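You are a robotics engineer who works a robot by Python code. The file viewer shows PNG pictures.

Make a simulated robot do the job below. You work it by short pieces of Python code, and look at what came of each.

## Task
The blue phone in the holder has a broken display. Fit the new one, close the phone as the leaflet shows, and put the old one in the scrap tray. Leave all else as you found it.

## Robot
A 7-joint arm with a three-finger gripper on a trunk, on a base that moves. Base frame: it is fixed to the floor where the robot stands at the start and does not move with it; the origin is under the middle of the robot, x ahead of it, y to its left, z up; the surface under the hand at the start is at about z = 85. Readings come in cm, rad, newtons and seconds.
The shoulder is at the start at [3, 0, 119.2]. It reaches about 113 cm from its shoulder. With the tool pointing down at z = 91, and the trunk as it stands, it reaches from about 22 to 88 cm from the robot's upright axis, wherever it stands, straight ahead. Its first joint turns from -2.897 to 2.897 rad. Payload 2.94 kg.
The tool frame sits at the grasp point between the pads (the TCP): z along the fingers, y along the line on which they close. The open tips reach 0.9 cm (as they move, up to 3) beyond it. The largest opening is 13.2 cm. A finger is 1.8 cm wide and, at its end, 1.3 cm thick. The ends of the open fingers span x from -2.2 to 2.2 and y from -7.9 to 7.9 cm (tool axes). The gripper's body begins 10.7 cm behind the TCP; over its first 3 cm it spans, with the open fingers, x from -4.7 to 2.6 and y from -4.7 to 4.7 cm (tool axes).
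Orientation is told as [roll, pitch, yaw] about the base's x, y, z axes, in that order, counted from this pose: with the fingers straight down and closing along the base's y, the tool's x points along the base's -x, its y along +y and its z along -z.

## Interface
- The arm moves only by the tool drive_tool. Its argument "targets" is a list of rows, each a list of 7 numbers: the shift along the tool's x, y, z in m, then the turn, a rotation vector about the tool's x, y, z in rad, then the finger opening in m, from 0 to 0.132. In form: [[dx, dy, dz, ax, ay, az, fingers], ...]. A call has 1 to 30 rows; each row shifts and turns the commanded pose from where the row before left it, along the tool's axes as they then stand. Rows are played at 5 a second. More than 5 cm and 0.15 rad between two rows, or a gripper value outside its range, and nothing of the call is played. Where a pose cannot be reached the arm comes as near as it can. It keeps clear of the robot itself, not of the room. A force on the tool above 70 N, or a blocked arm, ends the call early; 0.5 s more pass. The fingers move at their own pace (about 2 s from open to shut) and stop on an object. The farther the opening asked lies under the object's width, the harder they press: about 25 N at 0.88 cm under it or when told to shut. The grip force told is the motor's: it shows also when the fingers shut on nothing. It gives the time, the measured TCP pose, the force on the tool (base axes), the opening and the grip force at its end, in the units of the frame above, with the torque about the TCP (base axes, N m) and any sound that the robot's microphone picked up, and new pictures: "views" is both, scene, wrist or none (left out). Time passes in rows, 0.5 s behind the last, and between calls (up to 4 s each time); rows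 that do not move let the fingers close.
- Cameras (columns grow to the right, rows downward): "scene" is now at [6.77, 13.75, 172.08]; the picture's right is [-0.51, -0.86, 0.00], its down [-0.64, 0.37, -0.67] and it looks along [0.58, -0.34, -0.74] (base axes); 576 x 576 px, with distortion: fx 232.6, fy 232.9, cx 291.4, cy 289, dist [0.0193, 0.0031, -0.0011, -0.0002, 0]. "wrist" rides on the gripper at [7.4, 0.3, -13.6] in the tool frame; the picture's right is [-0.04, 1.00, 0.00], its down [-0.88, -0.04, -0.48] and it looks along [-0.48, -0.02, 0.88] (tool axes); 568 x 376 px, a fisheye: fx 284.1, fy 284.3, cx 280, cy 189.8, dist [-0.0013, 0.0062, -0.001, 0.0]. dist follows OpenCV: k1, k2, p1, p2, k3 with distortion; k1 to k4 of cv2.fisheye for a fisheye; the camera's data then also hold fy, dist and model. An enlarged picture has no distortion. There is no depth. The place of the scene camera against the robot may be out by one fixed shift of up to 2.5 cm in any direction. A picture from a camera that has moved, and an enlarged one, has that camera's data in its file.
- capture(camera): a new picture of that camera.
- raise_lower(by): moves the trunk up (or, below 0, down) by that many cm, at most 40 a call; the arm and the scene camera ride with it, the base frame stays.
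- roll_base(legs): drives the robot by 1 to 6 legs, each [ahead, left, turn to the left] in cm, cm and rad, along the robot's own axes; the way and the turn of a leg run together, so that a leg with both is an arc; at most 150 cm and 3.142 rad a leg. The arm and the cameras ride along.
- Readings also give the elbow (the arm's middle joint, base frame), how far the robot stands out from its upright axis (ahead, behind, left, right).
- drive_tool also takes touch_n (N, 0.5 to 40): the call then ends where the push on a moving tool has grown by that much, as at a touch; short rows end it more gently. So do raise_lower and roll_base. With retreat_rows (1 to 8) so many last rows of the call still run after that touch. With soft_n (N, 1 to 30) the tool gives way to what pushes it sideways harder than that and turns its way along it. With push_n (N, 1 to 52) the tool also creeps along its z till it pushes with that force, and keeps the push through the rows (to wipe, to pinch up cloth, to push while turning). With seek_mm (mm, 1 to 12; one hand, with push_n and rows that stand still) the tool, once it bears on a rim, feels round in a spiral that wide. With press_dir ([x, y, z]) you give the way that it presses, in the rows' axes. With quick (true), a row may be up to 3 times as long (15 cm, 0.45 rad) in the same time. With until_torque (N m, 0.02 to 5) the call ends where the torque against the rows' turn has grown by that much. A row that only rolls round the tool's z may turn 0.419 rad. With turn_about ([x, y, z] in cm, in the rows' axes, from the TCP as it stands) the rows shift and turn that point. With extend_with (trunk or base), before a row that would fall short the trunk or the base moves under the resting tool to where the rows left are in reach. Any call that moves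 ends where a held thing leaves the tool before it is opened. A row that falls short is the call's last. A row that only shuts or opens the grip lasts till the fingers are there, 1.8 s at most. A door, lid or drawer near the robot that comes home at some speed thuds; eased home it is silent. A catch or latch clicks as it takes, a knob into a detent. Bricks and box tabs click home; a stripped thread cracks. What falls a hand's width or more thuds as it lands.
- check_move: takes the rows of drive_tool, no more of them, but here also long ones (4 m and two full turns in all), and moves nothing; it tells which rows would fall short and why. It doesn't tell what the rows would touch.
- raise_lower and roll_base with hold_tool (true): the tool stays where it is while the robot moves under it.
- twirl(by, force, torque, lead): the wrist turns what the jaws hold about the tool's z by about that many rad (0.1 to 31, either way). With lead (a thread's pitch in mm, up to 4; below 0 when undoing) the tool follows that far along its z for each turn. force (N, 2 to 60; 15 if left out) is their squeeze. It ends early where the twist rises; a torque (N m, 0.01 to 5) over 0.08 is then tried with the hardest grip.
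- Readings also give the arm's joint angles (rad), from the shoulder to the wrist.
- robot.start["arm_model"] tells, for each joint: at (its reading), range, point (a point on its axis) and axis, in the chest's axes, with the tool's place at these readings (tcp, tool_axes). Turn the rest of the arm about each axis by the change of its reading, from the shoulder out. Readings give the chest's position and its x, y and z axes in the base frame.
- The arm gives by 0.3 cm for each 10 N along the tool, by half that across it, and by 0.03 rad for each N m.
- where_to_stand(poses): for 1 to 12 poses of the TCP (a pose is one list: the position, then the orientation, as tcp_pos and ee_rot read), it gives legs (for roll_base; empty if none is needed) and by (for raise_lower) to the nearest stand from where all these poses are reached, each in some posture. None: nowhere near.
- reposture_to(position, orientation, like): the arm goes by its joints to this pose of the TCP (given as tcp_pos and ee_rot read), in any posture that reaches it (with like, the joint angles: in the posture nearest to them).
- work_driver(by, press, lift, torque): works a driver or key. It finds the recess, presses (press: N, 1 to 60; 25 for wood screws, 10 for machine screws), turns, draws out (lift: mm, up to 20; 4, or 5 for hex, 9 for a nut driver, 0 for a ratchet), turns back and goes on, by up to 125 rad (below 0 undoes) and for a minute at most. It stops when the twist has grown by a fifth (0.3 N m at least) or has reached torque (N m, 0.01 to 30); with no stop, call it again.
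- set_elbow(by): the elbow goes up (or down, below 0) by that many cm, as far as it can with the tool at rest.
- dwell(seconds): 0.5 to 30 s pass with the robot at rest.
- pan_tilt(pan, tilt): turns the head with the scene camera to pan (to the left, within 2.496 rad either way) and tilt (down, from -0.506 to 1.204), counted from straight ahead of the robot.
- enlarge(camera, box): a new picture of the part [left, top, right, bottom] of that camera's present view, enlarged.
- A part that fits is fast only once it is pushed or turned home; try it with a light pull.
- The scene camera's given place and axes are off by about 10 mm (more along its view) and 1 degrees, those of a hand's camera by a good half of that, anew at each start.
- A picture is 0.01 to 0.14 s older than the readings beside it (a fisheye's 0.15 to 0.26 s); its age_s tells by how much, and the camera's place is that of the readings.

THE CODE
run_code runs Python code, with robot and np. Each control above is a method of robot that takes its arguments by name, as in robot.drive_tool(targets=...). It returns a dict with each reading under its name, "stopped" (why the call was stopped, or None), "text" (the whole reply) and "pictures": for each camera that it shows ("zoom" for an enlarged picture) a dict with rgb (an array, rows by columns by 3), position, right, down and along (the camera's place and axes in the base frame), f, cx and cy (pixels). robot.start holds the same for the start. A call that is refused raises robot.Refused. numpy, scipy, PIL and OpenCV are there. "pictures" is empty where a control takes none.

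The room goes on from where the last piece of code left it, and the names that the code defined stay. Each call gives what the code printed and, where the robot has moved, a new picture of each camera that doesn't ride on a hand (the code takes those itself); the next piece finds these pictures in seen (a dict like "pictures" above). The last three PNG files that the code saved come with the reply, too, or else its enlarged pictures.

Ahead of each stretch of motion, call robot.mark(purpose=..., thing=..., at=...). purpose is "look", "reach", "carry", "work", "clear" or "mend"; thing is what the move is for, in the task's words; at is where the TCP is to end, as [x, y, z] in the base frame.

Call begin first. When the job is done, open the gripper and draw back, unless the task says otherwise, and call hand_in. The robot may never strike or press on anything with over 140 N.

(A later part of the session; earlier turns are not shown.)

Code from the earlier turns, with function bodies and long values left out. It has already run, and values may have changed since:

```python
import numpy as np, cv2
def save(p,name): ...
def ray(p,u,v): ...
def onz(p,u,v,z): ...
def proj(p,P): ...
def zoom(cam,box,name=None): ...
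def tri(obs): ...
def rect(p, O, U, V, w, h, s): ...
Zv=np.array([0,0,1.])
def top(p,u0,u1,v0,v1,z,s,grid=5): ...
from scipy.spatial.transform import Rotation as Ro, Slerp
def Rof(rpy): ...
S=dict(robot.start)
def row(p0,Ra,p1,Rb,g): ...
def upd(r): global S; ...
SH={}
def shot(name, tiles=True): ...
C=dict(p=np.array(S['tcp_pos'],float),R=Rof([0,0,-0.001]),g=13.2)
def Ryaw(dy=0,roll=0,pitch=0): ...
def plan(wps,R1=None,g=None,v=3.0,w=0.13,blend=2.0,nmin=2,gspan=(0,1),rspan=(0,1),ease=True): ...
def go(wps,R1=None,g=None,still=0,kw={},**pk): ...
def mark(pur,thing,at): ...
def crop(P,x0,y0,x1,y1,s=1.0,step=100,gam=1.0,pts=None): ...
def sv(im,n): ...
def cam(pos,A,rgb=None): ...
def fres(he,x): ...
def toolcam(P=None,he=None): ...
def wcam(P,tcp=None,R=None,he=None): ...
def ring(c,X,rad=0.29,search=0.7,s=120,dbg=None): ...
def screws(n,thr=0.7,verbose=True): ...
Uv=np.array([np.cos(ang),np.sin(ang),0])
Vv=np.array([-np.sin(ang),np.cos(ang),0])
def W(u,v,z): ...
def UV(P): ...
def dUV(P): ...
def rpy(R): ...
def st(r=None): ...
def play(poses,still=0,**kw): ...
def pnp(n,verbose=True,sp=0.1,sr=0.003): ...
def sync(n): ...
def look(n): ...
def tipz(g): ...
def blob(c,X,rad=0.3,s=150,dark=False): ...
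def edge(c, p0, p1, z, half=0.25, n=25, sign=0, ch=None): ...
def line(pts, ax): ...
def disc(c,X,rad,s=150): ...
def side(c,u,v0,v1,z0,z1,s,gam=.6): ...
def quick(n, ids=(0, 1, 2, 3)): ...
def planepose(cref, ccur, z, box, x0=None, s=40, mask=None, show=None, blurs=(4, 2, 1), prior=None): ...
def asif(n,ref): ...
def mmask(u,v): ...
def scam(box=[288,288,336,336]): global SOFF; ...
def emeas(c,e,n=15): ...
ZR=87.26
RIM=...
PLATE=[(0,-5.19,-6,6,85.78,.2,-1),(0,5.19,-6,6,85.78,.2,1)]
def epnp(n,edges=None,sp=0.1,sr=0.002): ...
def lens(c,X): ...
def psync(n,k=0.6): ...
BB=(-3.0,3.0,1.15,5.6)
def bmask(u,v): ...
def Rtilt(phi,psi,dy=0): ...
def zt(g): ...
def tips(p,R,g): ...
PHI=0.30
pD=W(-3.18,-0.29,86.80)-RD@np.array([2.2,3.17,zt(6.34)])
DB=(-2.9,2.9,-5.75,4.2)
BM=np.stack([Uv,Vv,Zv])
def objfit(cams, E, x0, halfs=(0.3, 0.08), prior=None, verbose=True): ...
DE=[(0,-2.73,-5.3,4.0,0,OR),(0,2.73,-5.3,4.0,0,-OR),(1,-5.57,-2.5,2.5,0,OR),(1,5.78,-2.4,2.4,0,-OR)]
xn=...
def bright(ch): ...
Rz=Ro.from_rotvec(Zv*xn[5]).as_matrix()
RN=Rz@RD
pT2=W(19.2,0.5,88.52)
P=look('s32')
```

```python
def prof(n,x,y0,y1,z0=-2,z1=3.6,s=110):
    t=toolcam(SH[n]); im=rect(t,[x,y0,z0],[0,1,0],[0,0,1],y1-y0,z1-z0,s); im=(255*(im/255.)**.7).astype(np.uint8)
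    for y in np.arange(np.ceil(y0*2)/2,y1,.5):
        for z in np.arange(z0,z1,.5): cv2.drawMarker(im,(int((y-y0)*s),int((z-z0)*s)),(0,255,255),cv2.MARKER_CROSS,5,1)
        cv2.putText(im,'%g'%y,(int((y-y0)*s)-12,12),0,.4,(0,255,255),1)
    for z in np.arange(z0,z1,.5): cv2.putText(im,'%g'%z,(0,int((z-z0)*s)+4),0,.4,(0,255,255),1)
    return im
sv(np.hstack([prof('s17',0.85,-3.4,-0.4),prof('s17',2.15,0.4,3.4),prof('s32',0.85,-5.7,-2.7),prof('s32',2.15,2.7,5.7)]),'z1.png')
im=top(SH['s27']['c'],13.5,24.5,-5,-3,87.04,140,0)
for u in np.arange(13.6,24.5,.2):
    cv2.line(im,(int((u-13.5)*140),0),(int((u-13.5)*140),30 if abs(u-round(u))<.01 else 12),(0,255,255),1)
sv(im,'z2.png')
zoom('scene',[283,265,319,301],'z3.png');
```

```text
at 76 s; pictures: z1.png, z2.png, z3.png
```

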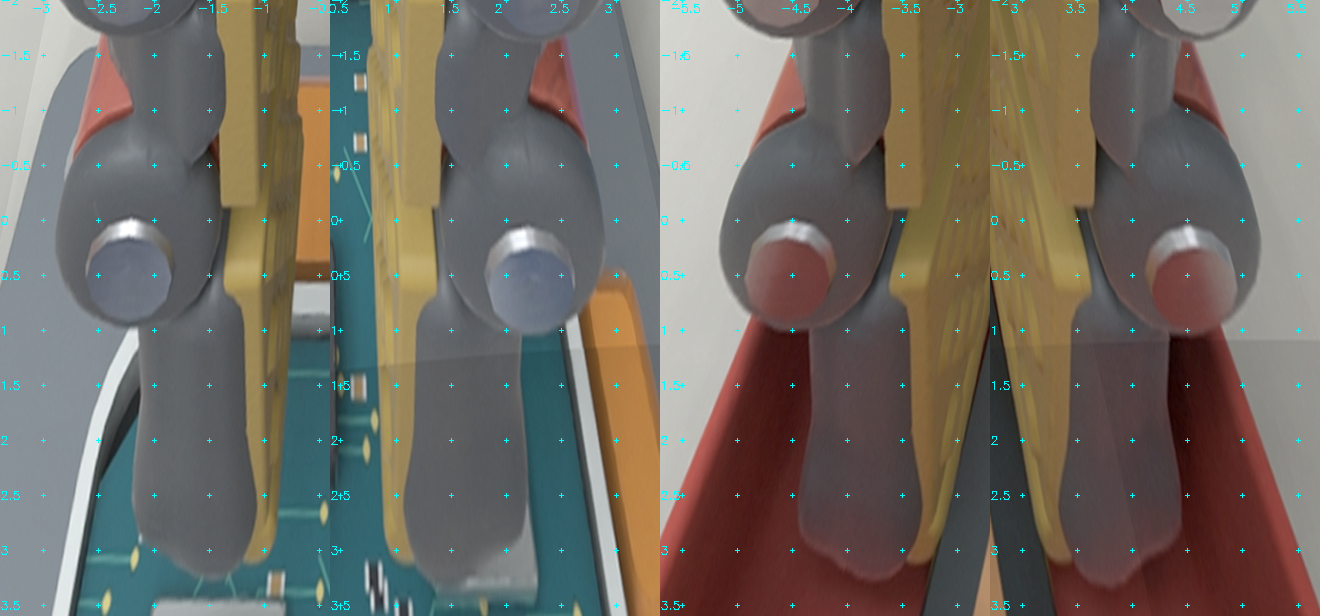

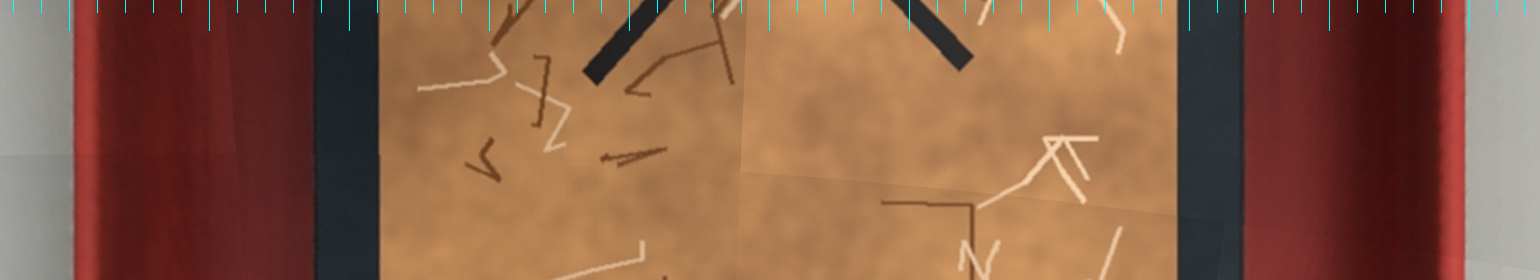

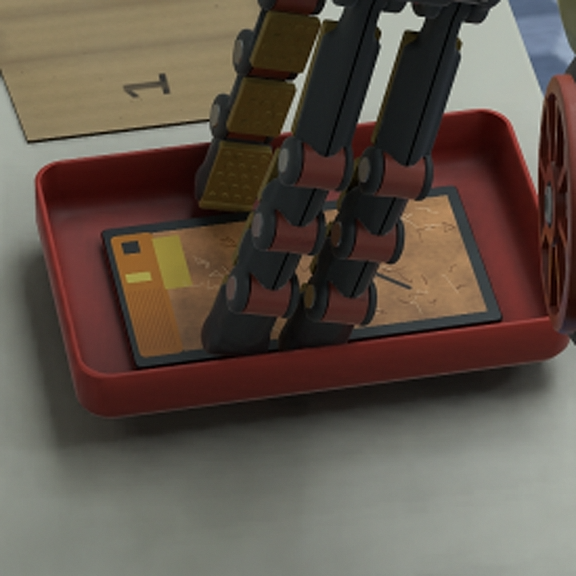

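```python
pA=C['p']+[0,0,-1.35]-0.05*Uv; RA=C['R'].copy()
piv=np.array([2.2,3.7,zt(6.39)-0.5]); Pw=pA+RA@piv
RB=Ro.from_rotvec(Vv*-0.09).as_matrix()@RA; pB=Pw-RB@piv
mark('mend','scrap tray',pB)
ps_=plan([pA],v=0.4)
for f_ in (0.15,0.4,0.65,0.88,1):
    Rf=Ro.from_rotvec(Vv*-0.09*f_).as_matrix()@RA; ps_.append((Pw-Rf@piv,Rf,6.46))
r=play(ps_,still=2,touch_n=22)
P=look('s33')
print(planepose(SH['s23']['c'],P['c'],86.95,DB,x0=[19.05,-0.43,-1.4,0,-0.02,0.01],blurs=(8,4,2,1)))
print(tips(P['tcpv'],P['Rv'],S['gripper_width']))
zoom('scene',[283,265,319,301],'z1.png');
sv(crop(P,900,0,2500,1400,0.5,gam=.8),'w.png')
```

```text
t 78.4 uv [18.785  0.449 88.96 ] rot [-0.011 -0.297  0.01 ] F [-0.8  0.7  4.6] T [ 0.06  0.3  -0.01] g 6.39 0.1 stop None
   > mean force: [0.2, 1.49, 5.03]
   cmd [18.929  0.5   88.759] [-0.023 -0.3    0.011] meas-cmd [-0.144 -0.051  0.201]
screws [1, 3]
s33 vis [18.766  0.451 88.998] [-0.01  -0.298  0.01 ] | meas [18.785  0.449 88.96 ] [-0.011 -0.297  0.01 ] res px 0.020000000000000004
   vis-cmd [-0.163 -0.049  0.239] [ 0.013  0.002 -0.001]
(array([18.81 , -0.449, -1.181,  0.002, -0.075,  0.008]), np.float64(0.99))
[[15.616 -0.776 85.39 ]
 [15.585  2.149 86.288]
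 [21.992  0.513 85.835]
 [21.975  2.234 86.364]]
at 78 s; pictures: scene, z1.png, w.png
```

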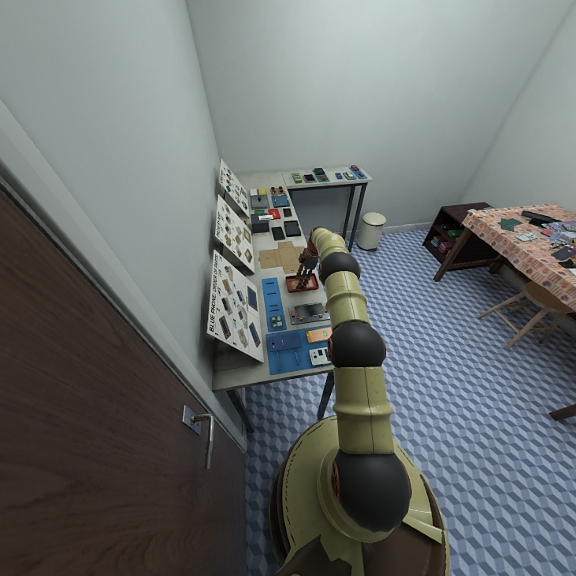

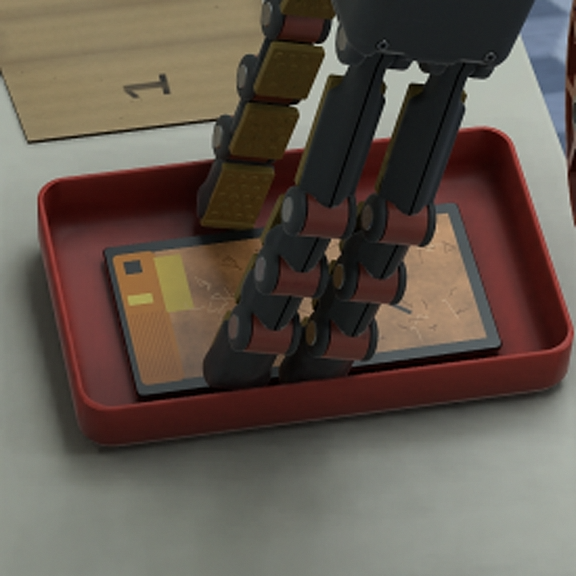

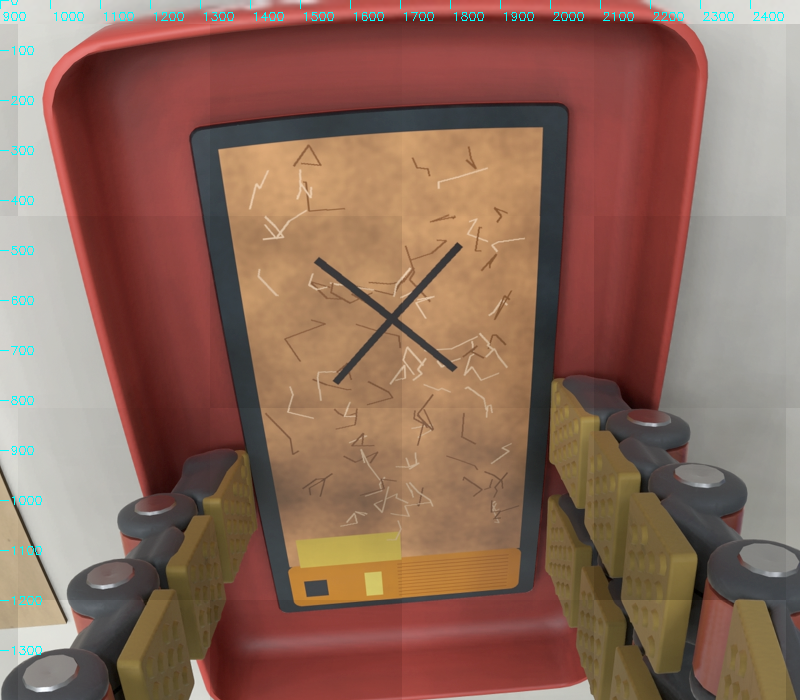

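```python
def patch(n0,n1,x,y,hw=35,hh=25,sr=70):
    def g(n,a,b,c_,d): 
        im=np.log(SH[n]['rgb'][a-12:b+12,c_-12:d+12].astype(np.float32)+15); im=cv2.GaussianBlur(im,(0,0),1.3)
        return np.sqrt((cv2.Sobel(im,-1,1,0)**2+cv2.Sobel(im,-1,0,1)**2).sum(2))[12:-12,12:-12]**.5
    m=cv2.matchTemplate(g(n1,y-hh-25,y+hh+25,x-hw-sr,x+hw+sr),g(n0,y-hh,y+hh,x-hw,x+hw),cv2.TM_CCOEFF_NORMED)
    _,s_,_,(i,j)=cv2.minMaxLoc(m); a,b,c_=m[j,i-1:i+2]
    return round(float(i-sr+(a-c_)/(2*(a-2*b+c_))),1),j-25
PT=dict(Ldist=(1335,1015),Lk3=(1205,1015),Lmid=(1270,1145),Lk2=(1120,1150),Lk1=(1000,1345),Rdist=(2075,845),Rk3=(2195,838),Rmid=(2150,955),Rk2=(2300,950),Rk1=(2445,1120))
for n in ('s28','s31','s33','s29','s24','s12'):
    print(n,SH[n]['g'],{k:patch('s27',n,*v) for k,v in PT.items()})
sv(np.vstack([np.hstack([crop(SH[n],1150,850,1500,1130,1.6,gam=.7),crop(SH[n],1930,700,2280,980,1.6,gam=.7)]) for n in ('s27','s28','s33')]),'z1.png')
```

```text
s28 6.37 {'Ldist': (-0.1, 0), 'Lk3': (-0.3, 0), 'Lmid': (-0.1, 0), 'Lk2': (0.2, 0), 'Lk1': (0.2, 0), 'Rdist': (0.0, 0), 'Rk3': (0.4, 0), 'Rmid': (0.1, 0), 'Rk2': (-0.3, 0), 'Rk1': (-0.2, 0)}
s31 6.39 {'Ldist': (0.3, 0), 'Lk3': (0.1, 0), 'Lmid': (0.0, 0), 'Lk2': (0.3, 0), 'Lk1': (0.1, 0), 'Rdist': (-0.2, 0), 'Rk3': (0.3, 0), 'Rmid': (0.0, 0), 'Rk2': (-0.1, 0), 'Rk1': (0.1, 0)}
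s33 6.39 {'Ldist': (0.2, 0), 'Lk3': (-0.2, 0), 'Lmid': (-0.1, 0), 'Lk2': (0.3, 0), 'Lk1': (0.1, 0), 'Rdist': (-0.3, 0), 'Rk3': (0.0, 0), 'Rmid': (-0.0, 0), 'Rk2': (-0.4, 0), 'Rk1': (-0.3, 0)}
s29 7.16 {'Ldist': (-9.6, 10), 'Lk3': (-12.7, 7), 'Lmid': (-35.1, 14), 'Lk2': (-36.9, 9), 'Lk1': (-65.1, 8), 'Rdist': (30.3, 5), 'Rk3': (30.7, 3), 'Rmid': (45.5, 6), 'Rk2': (48.4, 5), 'Rk1': (64.7, 5)}
s24 6.65 {'Ldist': (-20.0, 3), 'Lk3': (-20.2, 3), 'Lmid': (-23.4, 3), 'Lk2': (-22.4, 3), 'Lk1': (-26.2, 3), 'Rdist': (20.8, 1), 'Rk3': (20.3, 1), 'Rmid': (25.0, 2), 'Rk2': (25.4, 2), 'Rk1': (29.2, 2)}
s12 7.11 {'Ldist': (-49.1, 2), 'Lk3': (-51.9, 4), 'Lmid': (-56.9, 4), 'Lk2': (-58.9, 3), 'Lk1': (-61.4, 4), 'Rdist': (45.6, -1), 'Rk3': (46.2, 2), 'Rmid': (55.2, 1), 'Rk2': (45.1, -5), 'Rk1': (49.0, -4)}
at 78 s; pictures: z1.png
```

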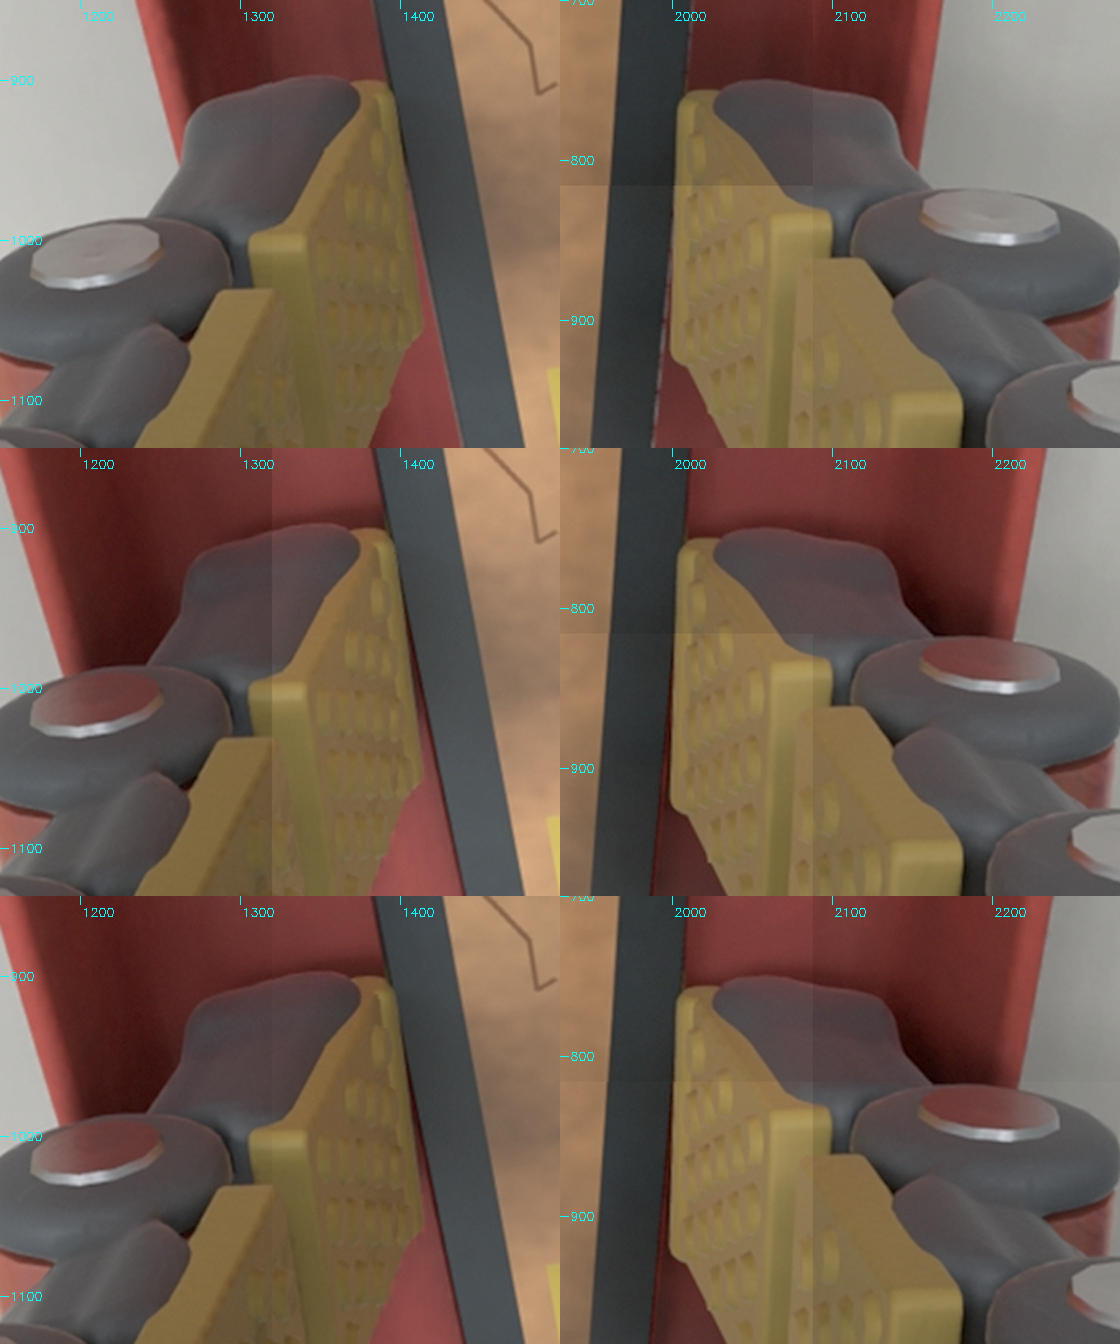

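```python
pA=C['p']+[0,0,-0.6]; RA=C['R'].copy()
piv=np.array([2.2,3.9,zt(6.39)]); Pw=pA+RA@piv
ps_=plan([pA],v=0.3)
for f_ in (0.15,0.4,0.65,0.88,1):
    Rf=Ro.from_rotvec(Zv*0.08*f_).as_matrix()@RA; ps_.append((Pw-Rf@piv,Rf,6.46))
mark('mend','scrap tray',ps_[-1][0])
r=play(ps_,still=2,touch_n=30)
P=look('s34')
print(planepose(SH['s23']['c'],P['c'],86.95,DB,x0=[18.8,-0.3,-1.35,0,-0.03,0.04],blurs=(12,8,4,2,1)))
print(tips(P['tcpv'],P['Rv'],S['gripper_width']))
zoom('scene',[283,265,319,301],'z1.png');
sv(crop(P,900,0,2500,1400,0.5,gam=.8),'w.png')
```

```text
t 80.6 uv [18.762  0.838 88.84 ] rot [-0.011 -0.298  0.089] F [-0.8  1.5 12.6] T [-0.07  0.56 -0.14] g 6.41 1.9 stop None
   > mean force: [-0.41, 1.81, 12.49]
   cmd [18.82   0.801 88.159] [-0.023 -0.3    0.091] meas-cmd [-0.058  0.036  0.681]
screws [1, 3]
s34 vis [18.771  0.772 88.837] [-0.011 -0.297  0.089] | meas [18.762  0.838 88.84 ] [-0.011 -0.298  0.089] res px 0.012
   vis-cmd [-0.048 -0.029  0.678] [ 0.012  0.002 -0.002]
(array([18.949, -0.244, -1.575, -0.   ,  0.001,  0.057]), np.float64(0.99))
[[15.719 -0.701 85.23 ]
 [15.459  2.213 86.127]
 [21.995  1.087 85.678]
 [21.842  2.802 86.206]]
at 81 s; pictures: scene, z1.png, w.png
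```

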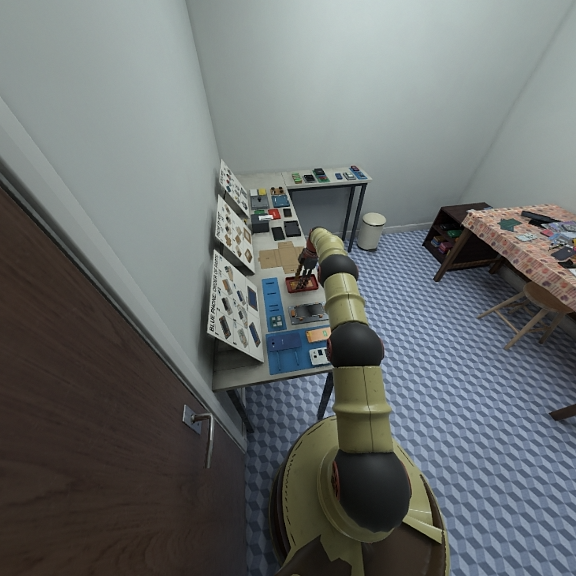

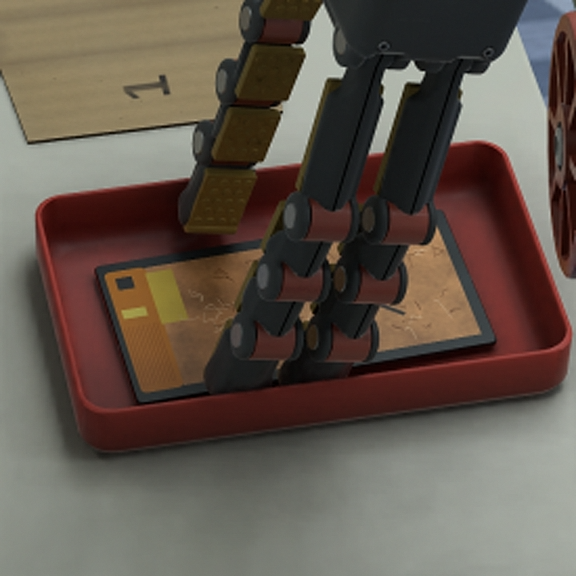

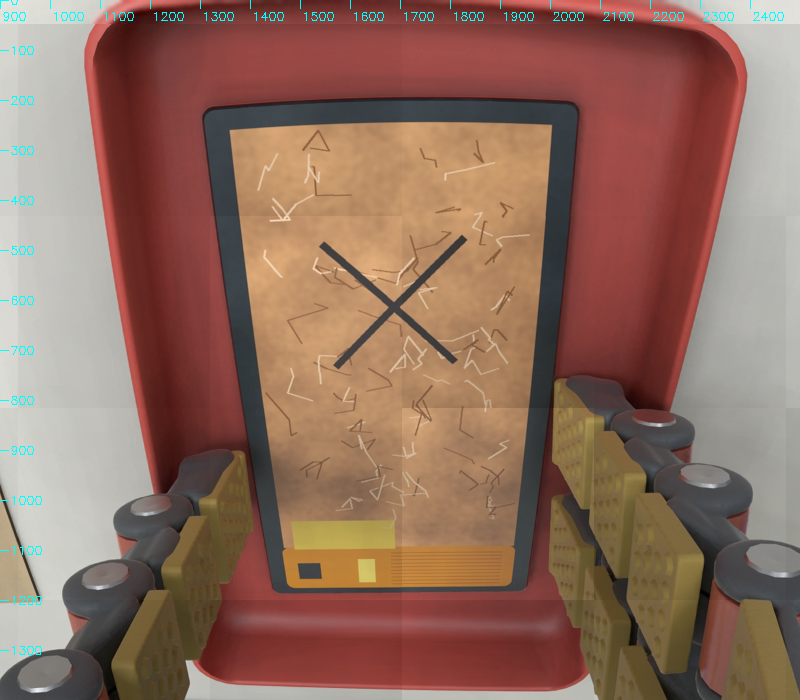

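```python
p1=C['p']+[0,0,0.7]
mark('clear','old display',p1+[0,0,3.2])
r=play([(C['p']+[0,0,0.35],C['R'],6.46),(p1,C['R'],5.9),(p1,C['R'],5.9)])
r=go([p1+[0,0,3.2]],g=5.9,v=1.2,still=1)
zoom('scene',[275,255,339,319],'z1.png');
```

```text
t 81.7 uv [18.701  0.717 89.02 ] rot [-0.017 -0.295  0.09 ] F [0.5 0.6 2.5] T [-0.02  0.08  0.  ] g 5.9 0.1 stop None
   cmd [18.82   0.801 88.859] [-0.023 -0.3    0.091] meas-cmd [-0.118 -0.084  0.161]
t 83.3 uv [18.846  0.924 92.05 ] rot [-0.02  -0.297  0.091] F [-0.2  0.2 -0.2] T [-0.04  0.02 -0.01] g 5.9 0.1 stop None
   cmd [18.82   0.801 92.059] [-0.023 -0.3    0.091] meas-cmd [ 0.026  0.123 -0.009]
at 83 s; pictures: scene, z1.png
```

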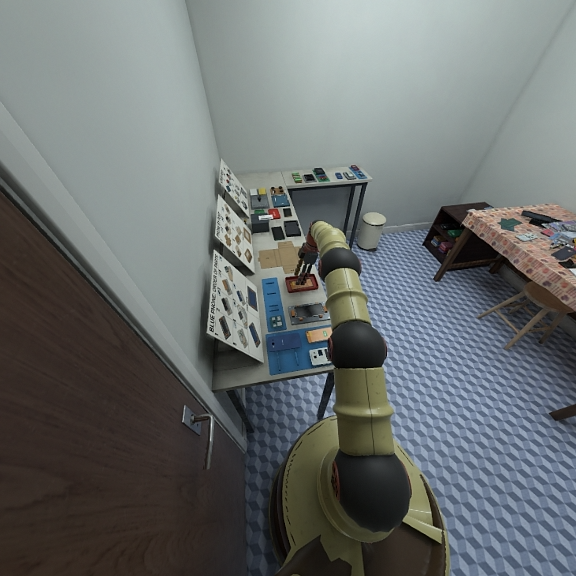

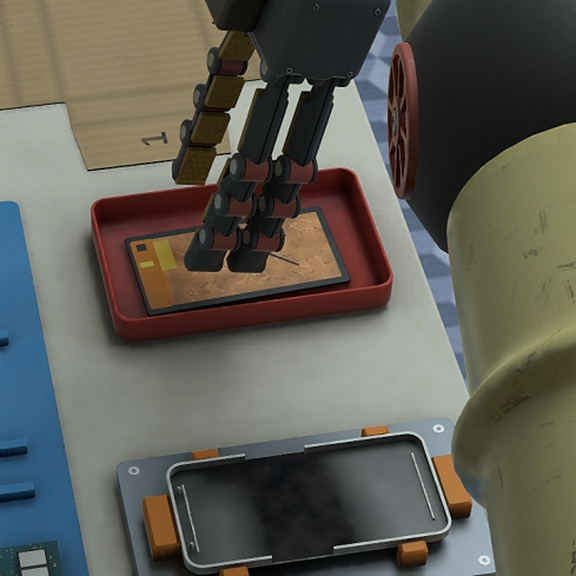

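```python
pN=W(*xn[:3])+Rz@(pD-W(0,0,86.8+0.17))
mark('reach','new display',pN)
r=go([pN+[0,0,3.2],pN+[0,0,0.1]],RN,7.2,v=3.0,blend=2.5,rspan=(0.0,0.85),still=2)
P=look('s35'); c=P['c']
x=objfit([c],DE,xn,prior=[1,1,1,.002,.002,.1]); print(xn)
print(tips(P['tcpv'],P['Rv'],6.34)); print(tips(pN,RN,6.34))
```

```text
t 87.6 uv [-12.326  -1.016  89.22 ] rot [ 0.063 -0.303  0.021] F [ 0.4 -0.5 -0.9] T [-0.05  0.01 -0.01] g 7.21 0.0 stop None
   > mean force: [0.2, 0.01, -0.13]
   cmd [-12.436  -1.101  89.269] [ 0.063 -0.299  0.016] meas-cmd [ 0.11   0.085 -0.049]
screws [2, 3]
s35 vis [-12.448  -1.157  89.169] [ 0.063 -0.303  0.021] | meas [-12.326  -1.016  89.22 ] [ 0.063 -0.303  0.021] res px 0.06
   vis-cmd [-0.012 -0.056 -0.1  ] [-0.001 -0.004  0.005]
obj [-12.583  -1.994  85.869] [ 0.001 -0.     0.037] res [0.002, -0.002, -0.0, 0.001]
[-12.605  -2.012  85.954   0.      0.      0.035]
[[-15.778  -2.472  85.778]
 [-15.839   0.448  86.691]
 [ -9.48   -0.981  85.787]
 [ -9.516   0.736  86.324]]
[[-15.773  -2.413  85.784]
 [-15.82    0.511  86.687]
 [ -9.468  -0.95   85.785]
 [ -9.496   0.769  86.316]]
at 88 s; pictures: scene, w.png
```

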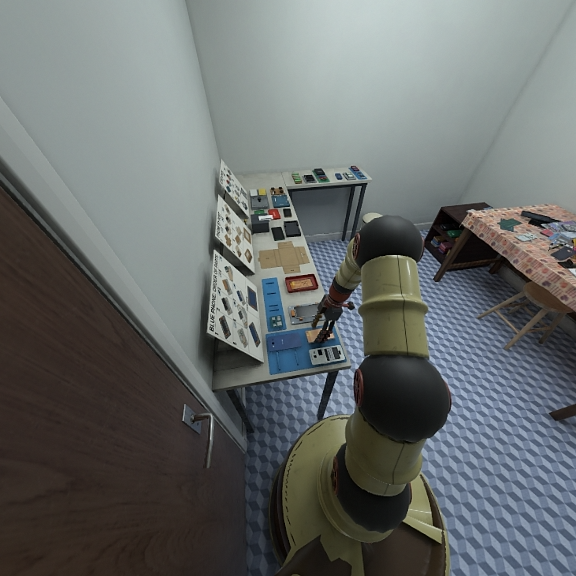

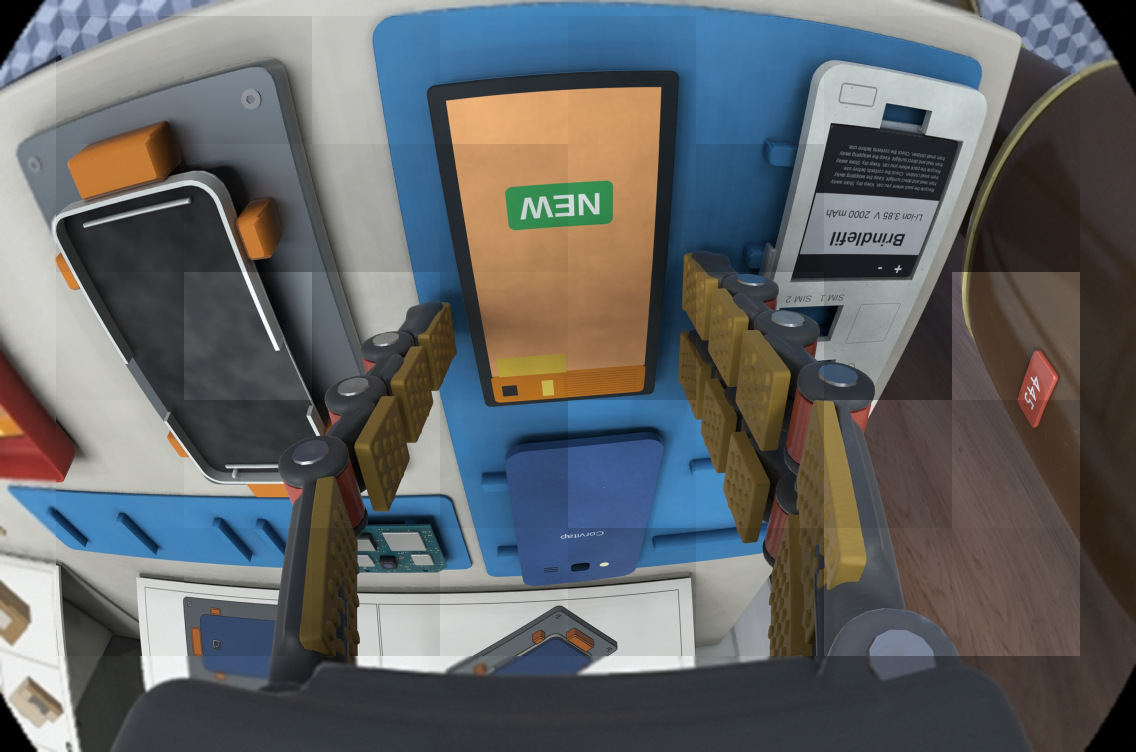

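```python
p1=C['p']+0.03*Uv+0.06*Vv+[0,0,-0.07]
r=play([(p1,C['R'],7.2),(p1,C['R'],5.7)])
P=look('s36'); c=P['c']
def inhand(P,x):
    # pose of the part in the tool frame
    return P['Rv'].T@(W(*x[:3])-P['tcpv']), P['Rv'].T@BM.T@Ro.from_rotvec(x[3:]).as_matrix()
def toolfor(ih,cen,rv=(0,0,0)):
    R=BM.T@Ro.from_rotvec(rv).as_matrix()@ih[1].T
    return W(*cen)-R@ih[0],R
x=objfit([c],DE,xn,prior=[1,1,1,.01,.01,.1]); ih=inhand(P,x)
p_,R_=toolfor(ih,(0,0,86.95)); print(UV(p_),rpy(R_)); print(tips(p_,R_,6.34))
x=objfit([SH['s25']['c']],DE,[0.05,0,86.95,0,0,0],prior=[1,1,1,.01,.01,.1])
sv(np.hstack([crop(P,1100,700,1600,1300,1.0,gam=.7),crop(P,1850,620,2350,1220,1.0,gam=.7)]),'w.png')
```

```text
t 89.1 uv [-12.319  -0.981  89.17 ] rot [ 0.065 -0.302  0.019] F [-0.2  0.  -0.3] T [-0.01 -0.02 -0.01] g 6.33 14.4 stop None
   cmd [-12.406  -1.041  89.199] [ 0.063 -0.299  0.016] meas-cmd [ 0.088  0.06  -0.029]
screws [2, 3]
s36 vis [-12.322  -1.1    89.158] [ 0.064 -0.302  0.02 ] | meas [-12.319  -0.981  89.17 ] [ 0.065 -0.302  0.019] res px 0.06
   vis-cmd [ 0.084 -0.059 -0.041] [ 0.001 -0.002  0.004]
obj [-12.488  -2.021  85.906] [-0.    -0.003  0.035] res [0.001, 0.001, -0.0, -0.001]
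[ 0.207  0.914 90.201] [ 0.067 -0.302 -0.016]
[[-3.18  -0.287 86.826]
 [-3.135  2.635 87.735]
 [ 3.166  0.982 86.806]
 [ 3.193  2.701 87.341]]
obj [ 0.055 -0.004 86.971] [0.001 0.002 0.001] res [0.002, 0.0, -0.0, 0.0]
at 89 s; pictures: scene, w.png
```

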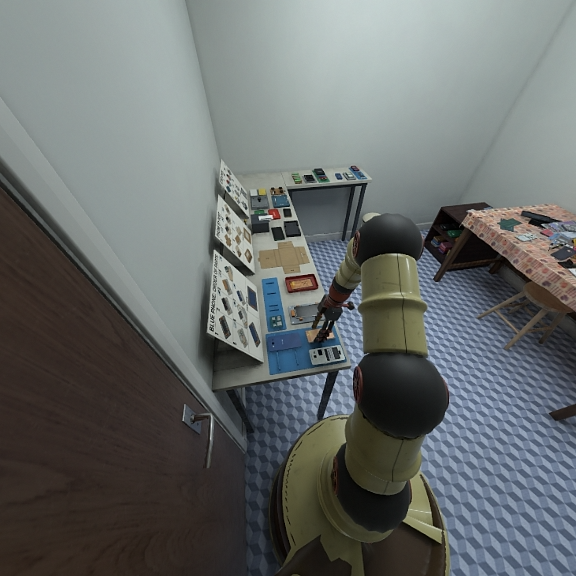

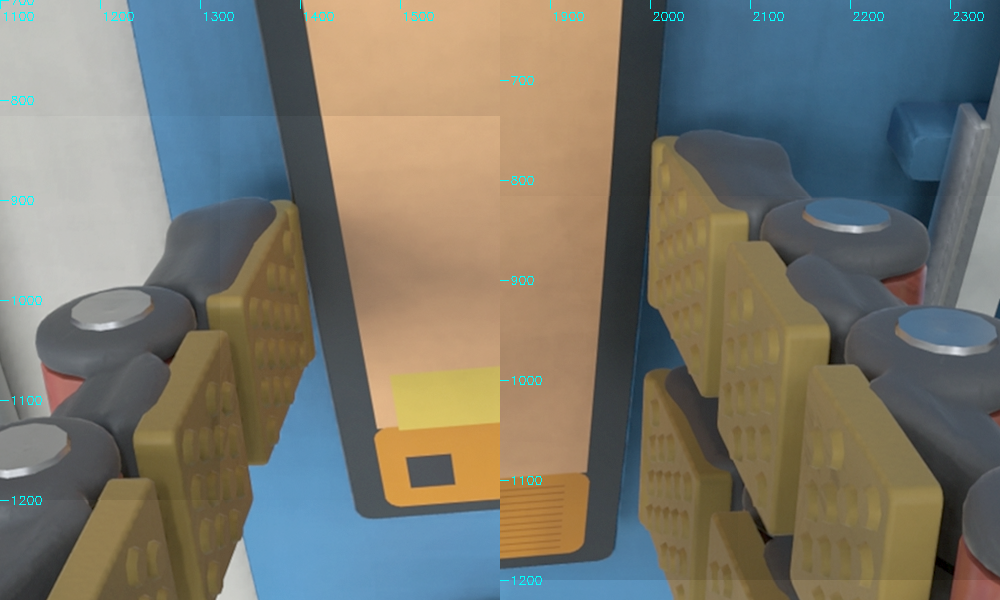

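```python
psync('s36',0.5)
pS,RS=toolfor(ih,(0,0,86.955))
mark('carry','new display',pS)
r=go([C['p']+[0,0,3.0],pS+[0,0,2.0],pS+[0,0,0.8]],RS,5.7,v=1.7,blend=1.6,rspan=(0.15,0.85),still=2)
P=look('s37'); c=epnp('s37',edges=PLATE+[(1,-6.9,-2.3,2.3,ZR,.2,-1),(1,-6.75,-2.3,2.3,ZR,.2,1)])
x=objfit([c],DE,[0,0,87.75,0,0,0],prior=[1,1,1,.01,.01,.1]); ih2=inhand(P,x); print(ih[0],ih2[0])
zoom('scene',[288,288,336,336],'z1.png');
sv(crop(P,900,0,2500,1400,0.6,gam=.8),'w.png')
```

```text
t 92.6 uv [ 0.249  0.852 90.95 ] rot [ 0.063 -0.302 -0.018] F [0.2 0.5 0.1] T [0.02 0.02 0.01] g 6.33 14.4 stop None
   > mean force: [-0.05, 0.01, -0.38]
   cmd [ 0.207  0.914 91.006] [ 0.067 -0.302 -0.016] meas-cmd [ 0.042 -0.062 -0.056]
screws [1]
s37 vis [ 0.163  0.889 90.971] [ 0.063 -0.302 -0.018] | meas [ 0.249  0.852 90.95 ] [ 0.063 -0.302 -0.018] res px 0.020000000000000004
   vis-cmd [-0.044 -0.025 -0.035] [-0.004 -0.001 -0.002]
edge res [0.002, -0.004, -0.007, 0.005]
s37 vis [ 0.155  0.862 91.023] [ 0.064 -0.3   -0.018] vis-cmd [-0.053 -0.053  0.017] [-0.003  0.001 -0.003]
obj [-0.043 -0.055 87.769] [-0.001 -0.003 -0.003] res [0.002, 0.0, -0.0, -0.001]
[1.842 0.003 2.838] [1.842 0.001 2.843]
at 93 s; pictures: scene, z1.png, w.png
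```

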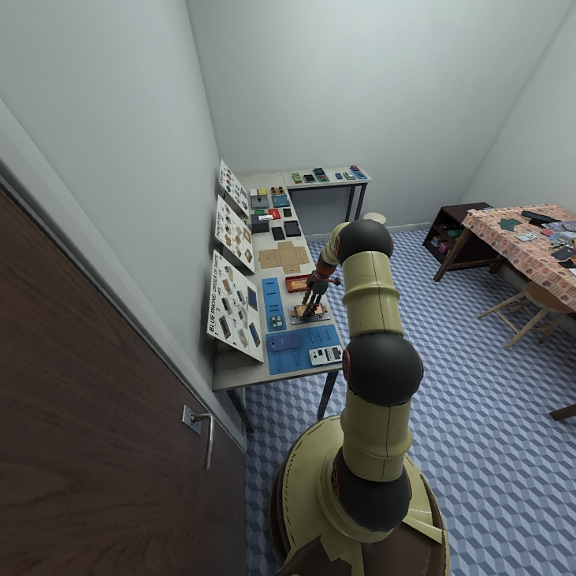

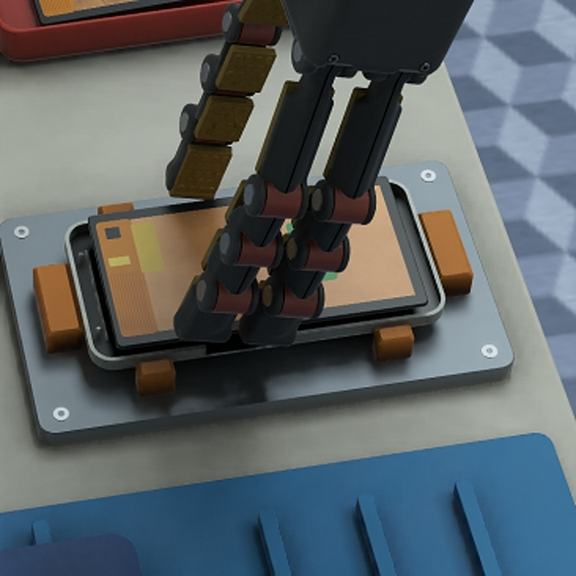

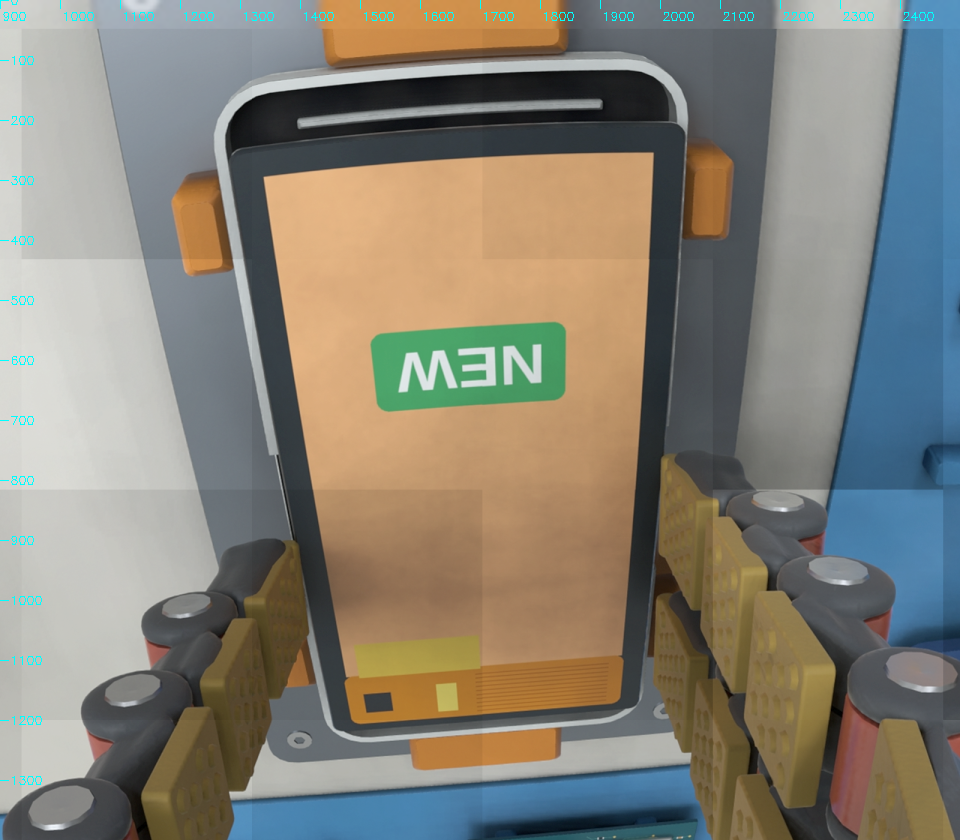

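```python
psync('s37',0.75); ih=ih2; pS,RS=toolfor(ih,(0,0,86.96))
r=go([pS+[0,0,0.33]],RS,5.7,v=0.2,rspan=(0,.5),still=2,kw=dict(touch_n=4))
END=[(1,-6.9,-2.3,2.3,ZR,.2,-1),(1,-6.75,-2.3,2.3,ZR,.2,1)]
OUT=[RIM[i] for i in (0,1,4,5,8,10,11)]
P=look('s38'); c=epnp('s38',edges=PLATE+END+OUT)
x=objfit([c],DE,[0,0,87.3,0,0,0],prior=[1,1,1,.01,.01,.1]); ih2=inhand(P,x); print(ih[0],ih2[0])
sv(crop(P,1100,0,2300,1300,0.7,gam=.8),'w.png')
```

```text
t 94.6 uv [ 0.179  0.867 90.49 ] rot [ 0.063 -0.301 -0.011] F [ 0.9  0.4 -0.3] T [ 0.02 -0.09 -0.07] g 6.33 14.4 stop None
   > mean force: [0.35, 0.03, -0.52]
   cmd [ 0.206  0.913 90.545] [ 0.067 -0.301 -0.016] meas-cmd [-0.027 -0.046 -0.055]
screws [1]
s38 vis [ 0.16   0.927 90.554] [ 0.063 -0.302 -0.011] | meas [ 0.179  0.867 90.49 ] [ 0.063 -0.301 -0.011] res px 0.020000000000000004
   vis-cmd [-0.046  0.014  0.009] [-0.004 -0.     0.005]
edge res [0.004, -0.003, -0.005, 0.008, -0.008, 0.0, 0.001, 0.001, -0.004, 0.003, -0.005]
s38 vis [ 0.191  0.971 90.529] [ 0.065 -0.301 -0.01 ] vis-cmd [-0.015  0.057 -0.016] [-0.002  0.001  0.006]
obj [-0.006  0.054 87.28 ] [-0.001 -0.002  0.006] res [0.001, 0.0, -0.0, -0.001]
[1.842 0.001 2.843] [1.84  0.004 2.837]
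at 95 s; pictures: scene, w.png
```

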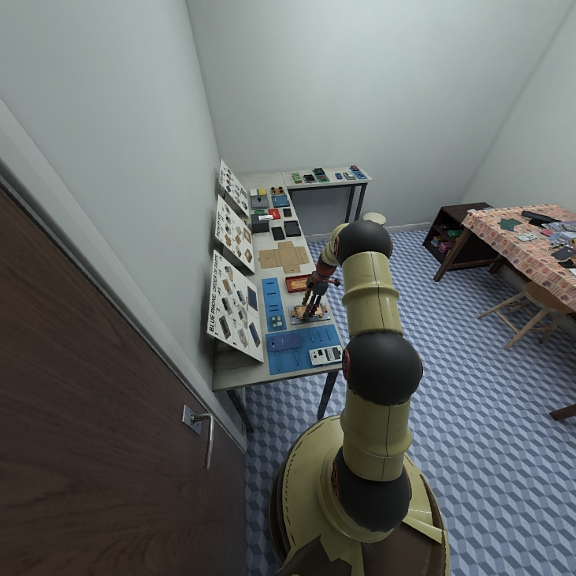

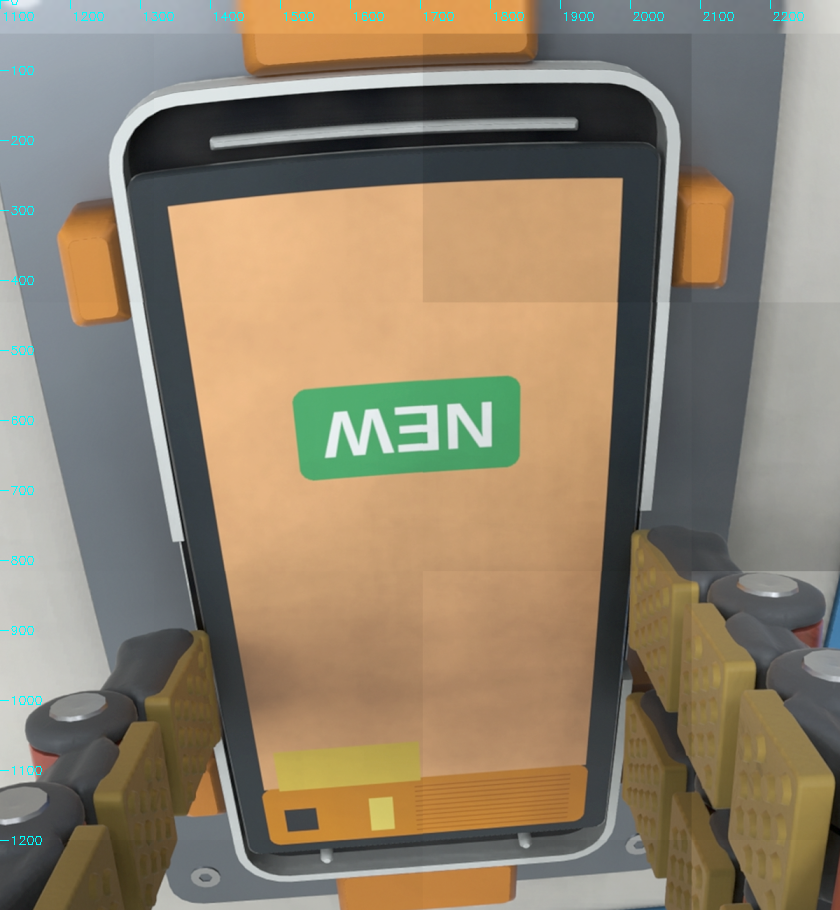

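```python
psync('s38',0.4)
r=go([pS+[0,0,-0.06]],RS,5.7,v=0.16,rspan=(0,.5),still=3,kw=dict(touch_n=5))
P=look('s39'); c=epnp('s39',edges=PLATE+END+RIM)
x=objfit([c],DE,[0,0,86.97,0,0,0],prior=[1,1,1,.03,.03,.1]); ih2=inhand(P,x); print(ih[0],ih2[0])
sv(top(c,-4.5,4.5,-7.5,7.5,86.96,55,0),'w.png')
```

```text
t 96.2 uv [ 0.221  0.787 90.22 ] rot [ 0.068 -0.304 -0.016] F [1.5 1.4 2.2] T [ 0.03 -0.1  -0.1 ] g 6.33 14.7 stop None
   > mean force: [1.79, -0.49, 1.88]
   cmd [ 0.206  0.913 90.155] [ 0.067 -0.301 -0.016] meas-cmd [ 0.015 -0.126  0.065]
screws [1]
s39 vis [ 0.14   0.814 90.232] [ 0.068 -0.304 -0.016] | meas [ 0.221  0.787 90.22 ] [ 0.068 -0.304 -0.016] res px 0.020000000000000004
   vis-cmd [-0.065 -0.099  0.077] [ 0.001 -0.003  0.   ]
edge res [-0.001, -0.0, -0.007, 0.005, -0.011, 0.008, 0.001, -0.008, 0.002, 0.001, 0.006, -0.011, 0.003, -0.009, 0.007, -0.006]
s39 vis [ 0.161  0.859 90.221] [ 0.07  -0.303 -0.016] vis-cmd [-0.045 -0.054  0.065] [ 0.003 -0.001 -0.   ]
obj [-0.055 -0.05  86.971] [0.001 0.003 0.002] res [0.003, -0.0, -0.0, -0.001]
[1.842 0.001 2.843] [1.841 0.003 2.837]
at 96 s; pictures: scene, w.png
```

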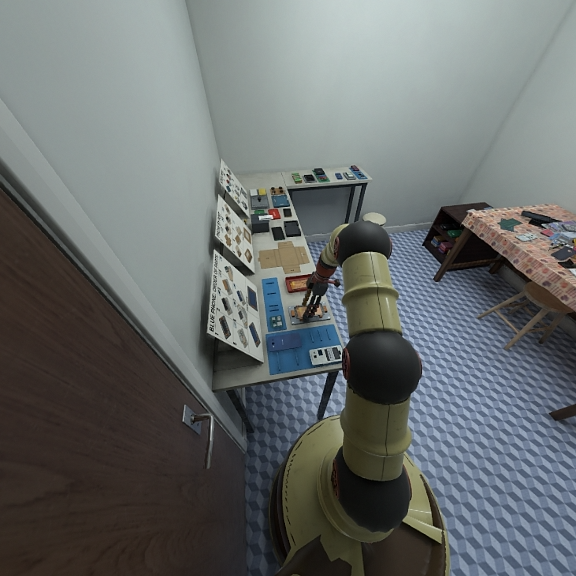

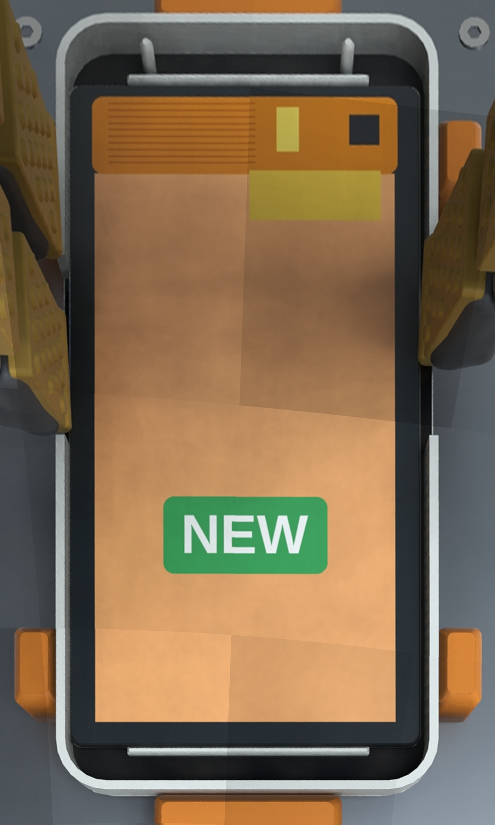

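```python
mark('clear','new display',pS+[0,0,2])
r=play([(C['p']+0.03*Uv+[0,0,0.03],C['R'],7.1)],still=1)
pBd=W(-2.6,17.32,89.06)
mark('reach','main board',pBd)
r=go([C['p']+[0,0,2.6],pBd+[0,0,3.2],pBd+[0,0,0.7]],Ryaw(0),1.7,v=2.4,blend=2.0,gspan=(0.1,1),rspan=(0.08,0.85),still=2)
P=look('s40'); c=P['c']
xb,_=planepose(SH['s17']['c'],c,87.05,BB,x0=[-2.6,11.96,-1.24,0,0,0],mask=bmask,s=60,blurs=(6,3,1.5)); print(xb,_)
zoom('scene',[255,288,339,372],'z1.png');
sv(crop(P,1100,300,2300,1400,0.6,gam=.8),'w.png')
```

```text
t 97.3 uv [ 0.278  0.778 90.19 ] rot [ 0.071 -0.304 -0.017] F [-0.9  0.4  0. ] T [ 0.02  0.01 -0.02] g 7.14 0.0 stop None
   cmd [ 0.236  0.913 90.185] [ 0.067 -0.301 -0.016] meas-cmd [ 0.043 -0.136  0.005]
t 100.9 uv [-2.451 17.248 89.62 ] rot [-0.     0.002 -0.002] F [ 0.3  0.1 -1.5] T [ 0.03 -0.01 -0.01] g 1.69 0.0 stop None
   > mean force: [-0.23, -0.16, 0.05]
   cmd [-2.6  17.32 89.76] [-0.  0.  0.] meas-cmd [ 0.149 -0.072 -0.14 ]
screws [0, 1]
s40 vis [-2.613 17.355 89.693] [ 0.001  0.002 -0.001] | meas [-2.451 17.248 89.62 ] [-0.     0.002 -0.002] res px 0.068
   vis-cmd [-0.013  0.035 -0.067] [ 0.001  0.002 -0.001]
[-2.604 11.959 -1.238  0.003 -0.001 -0.   ] 0.995
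at 101 s; pictures: scene, z1.png, w.png
```

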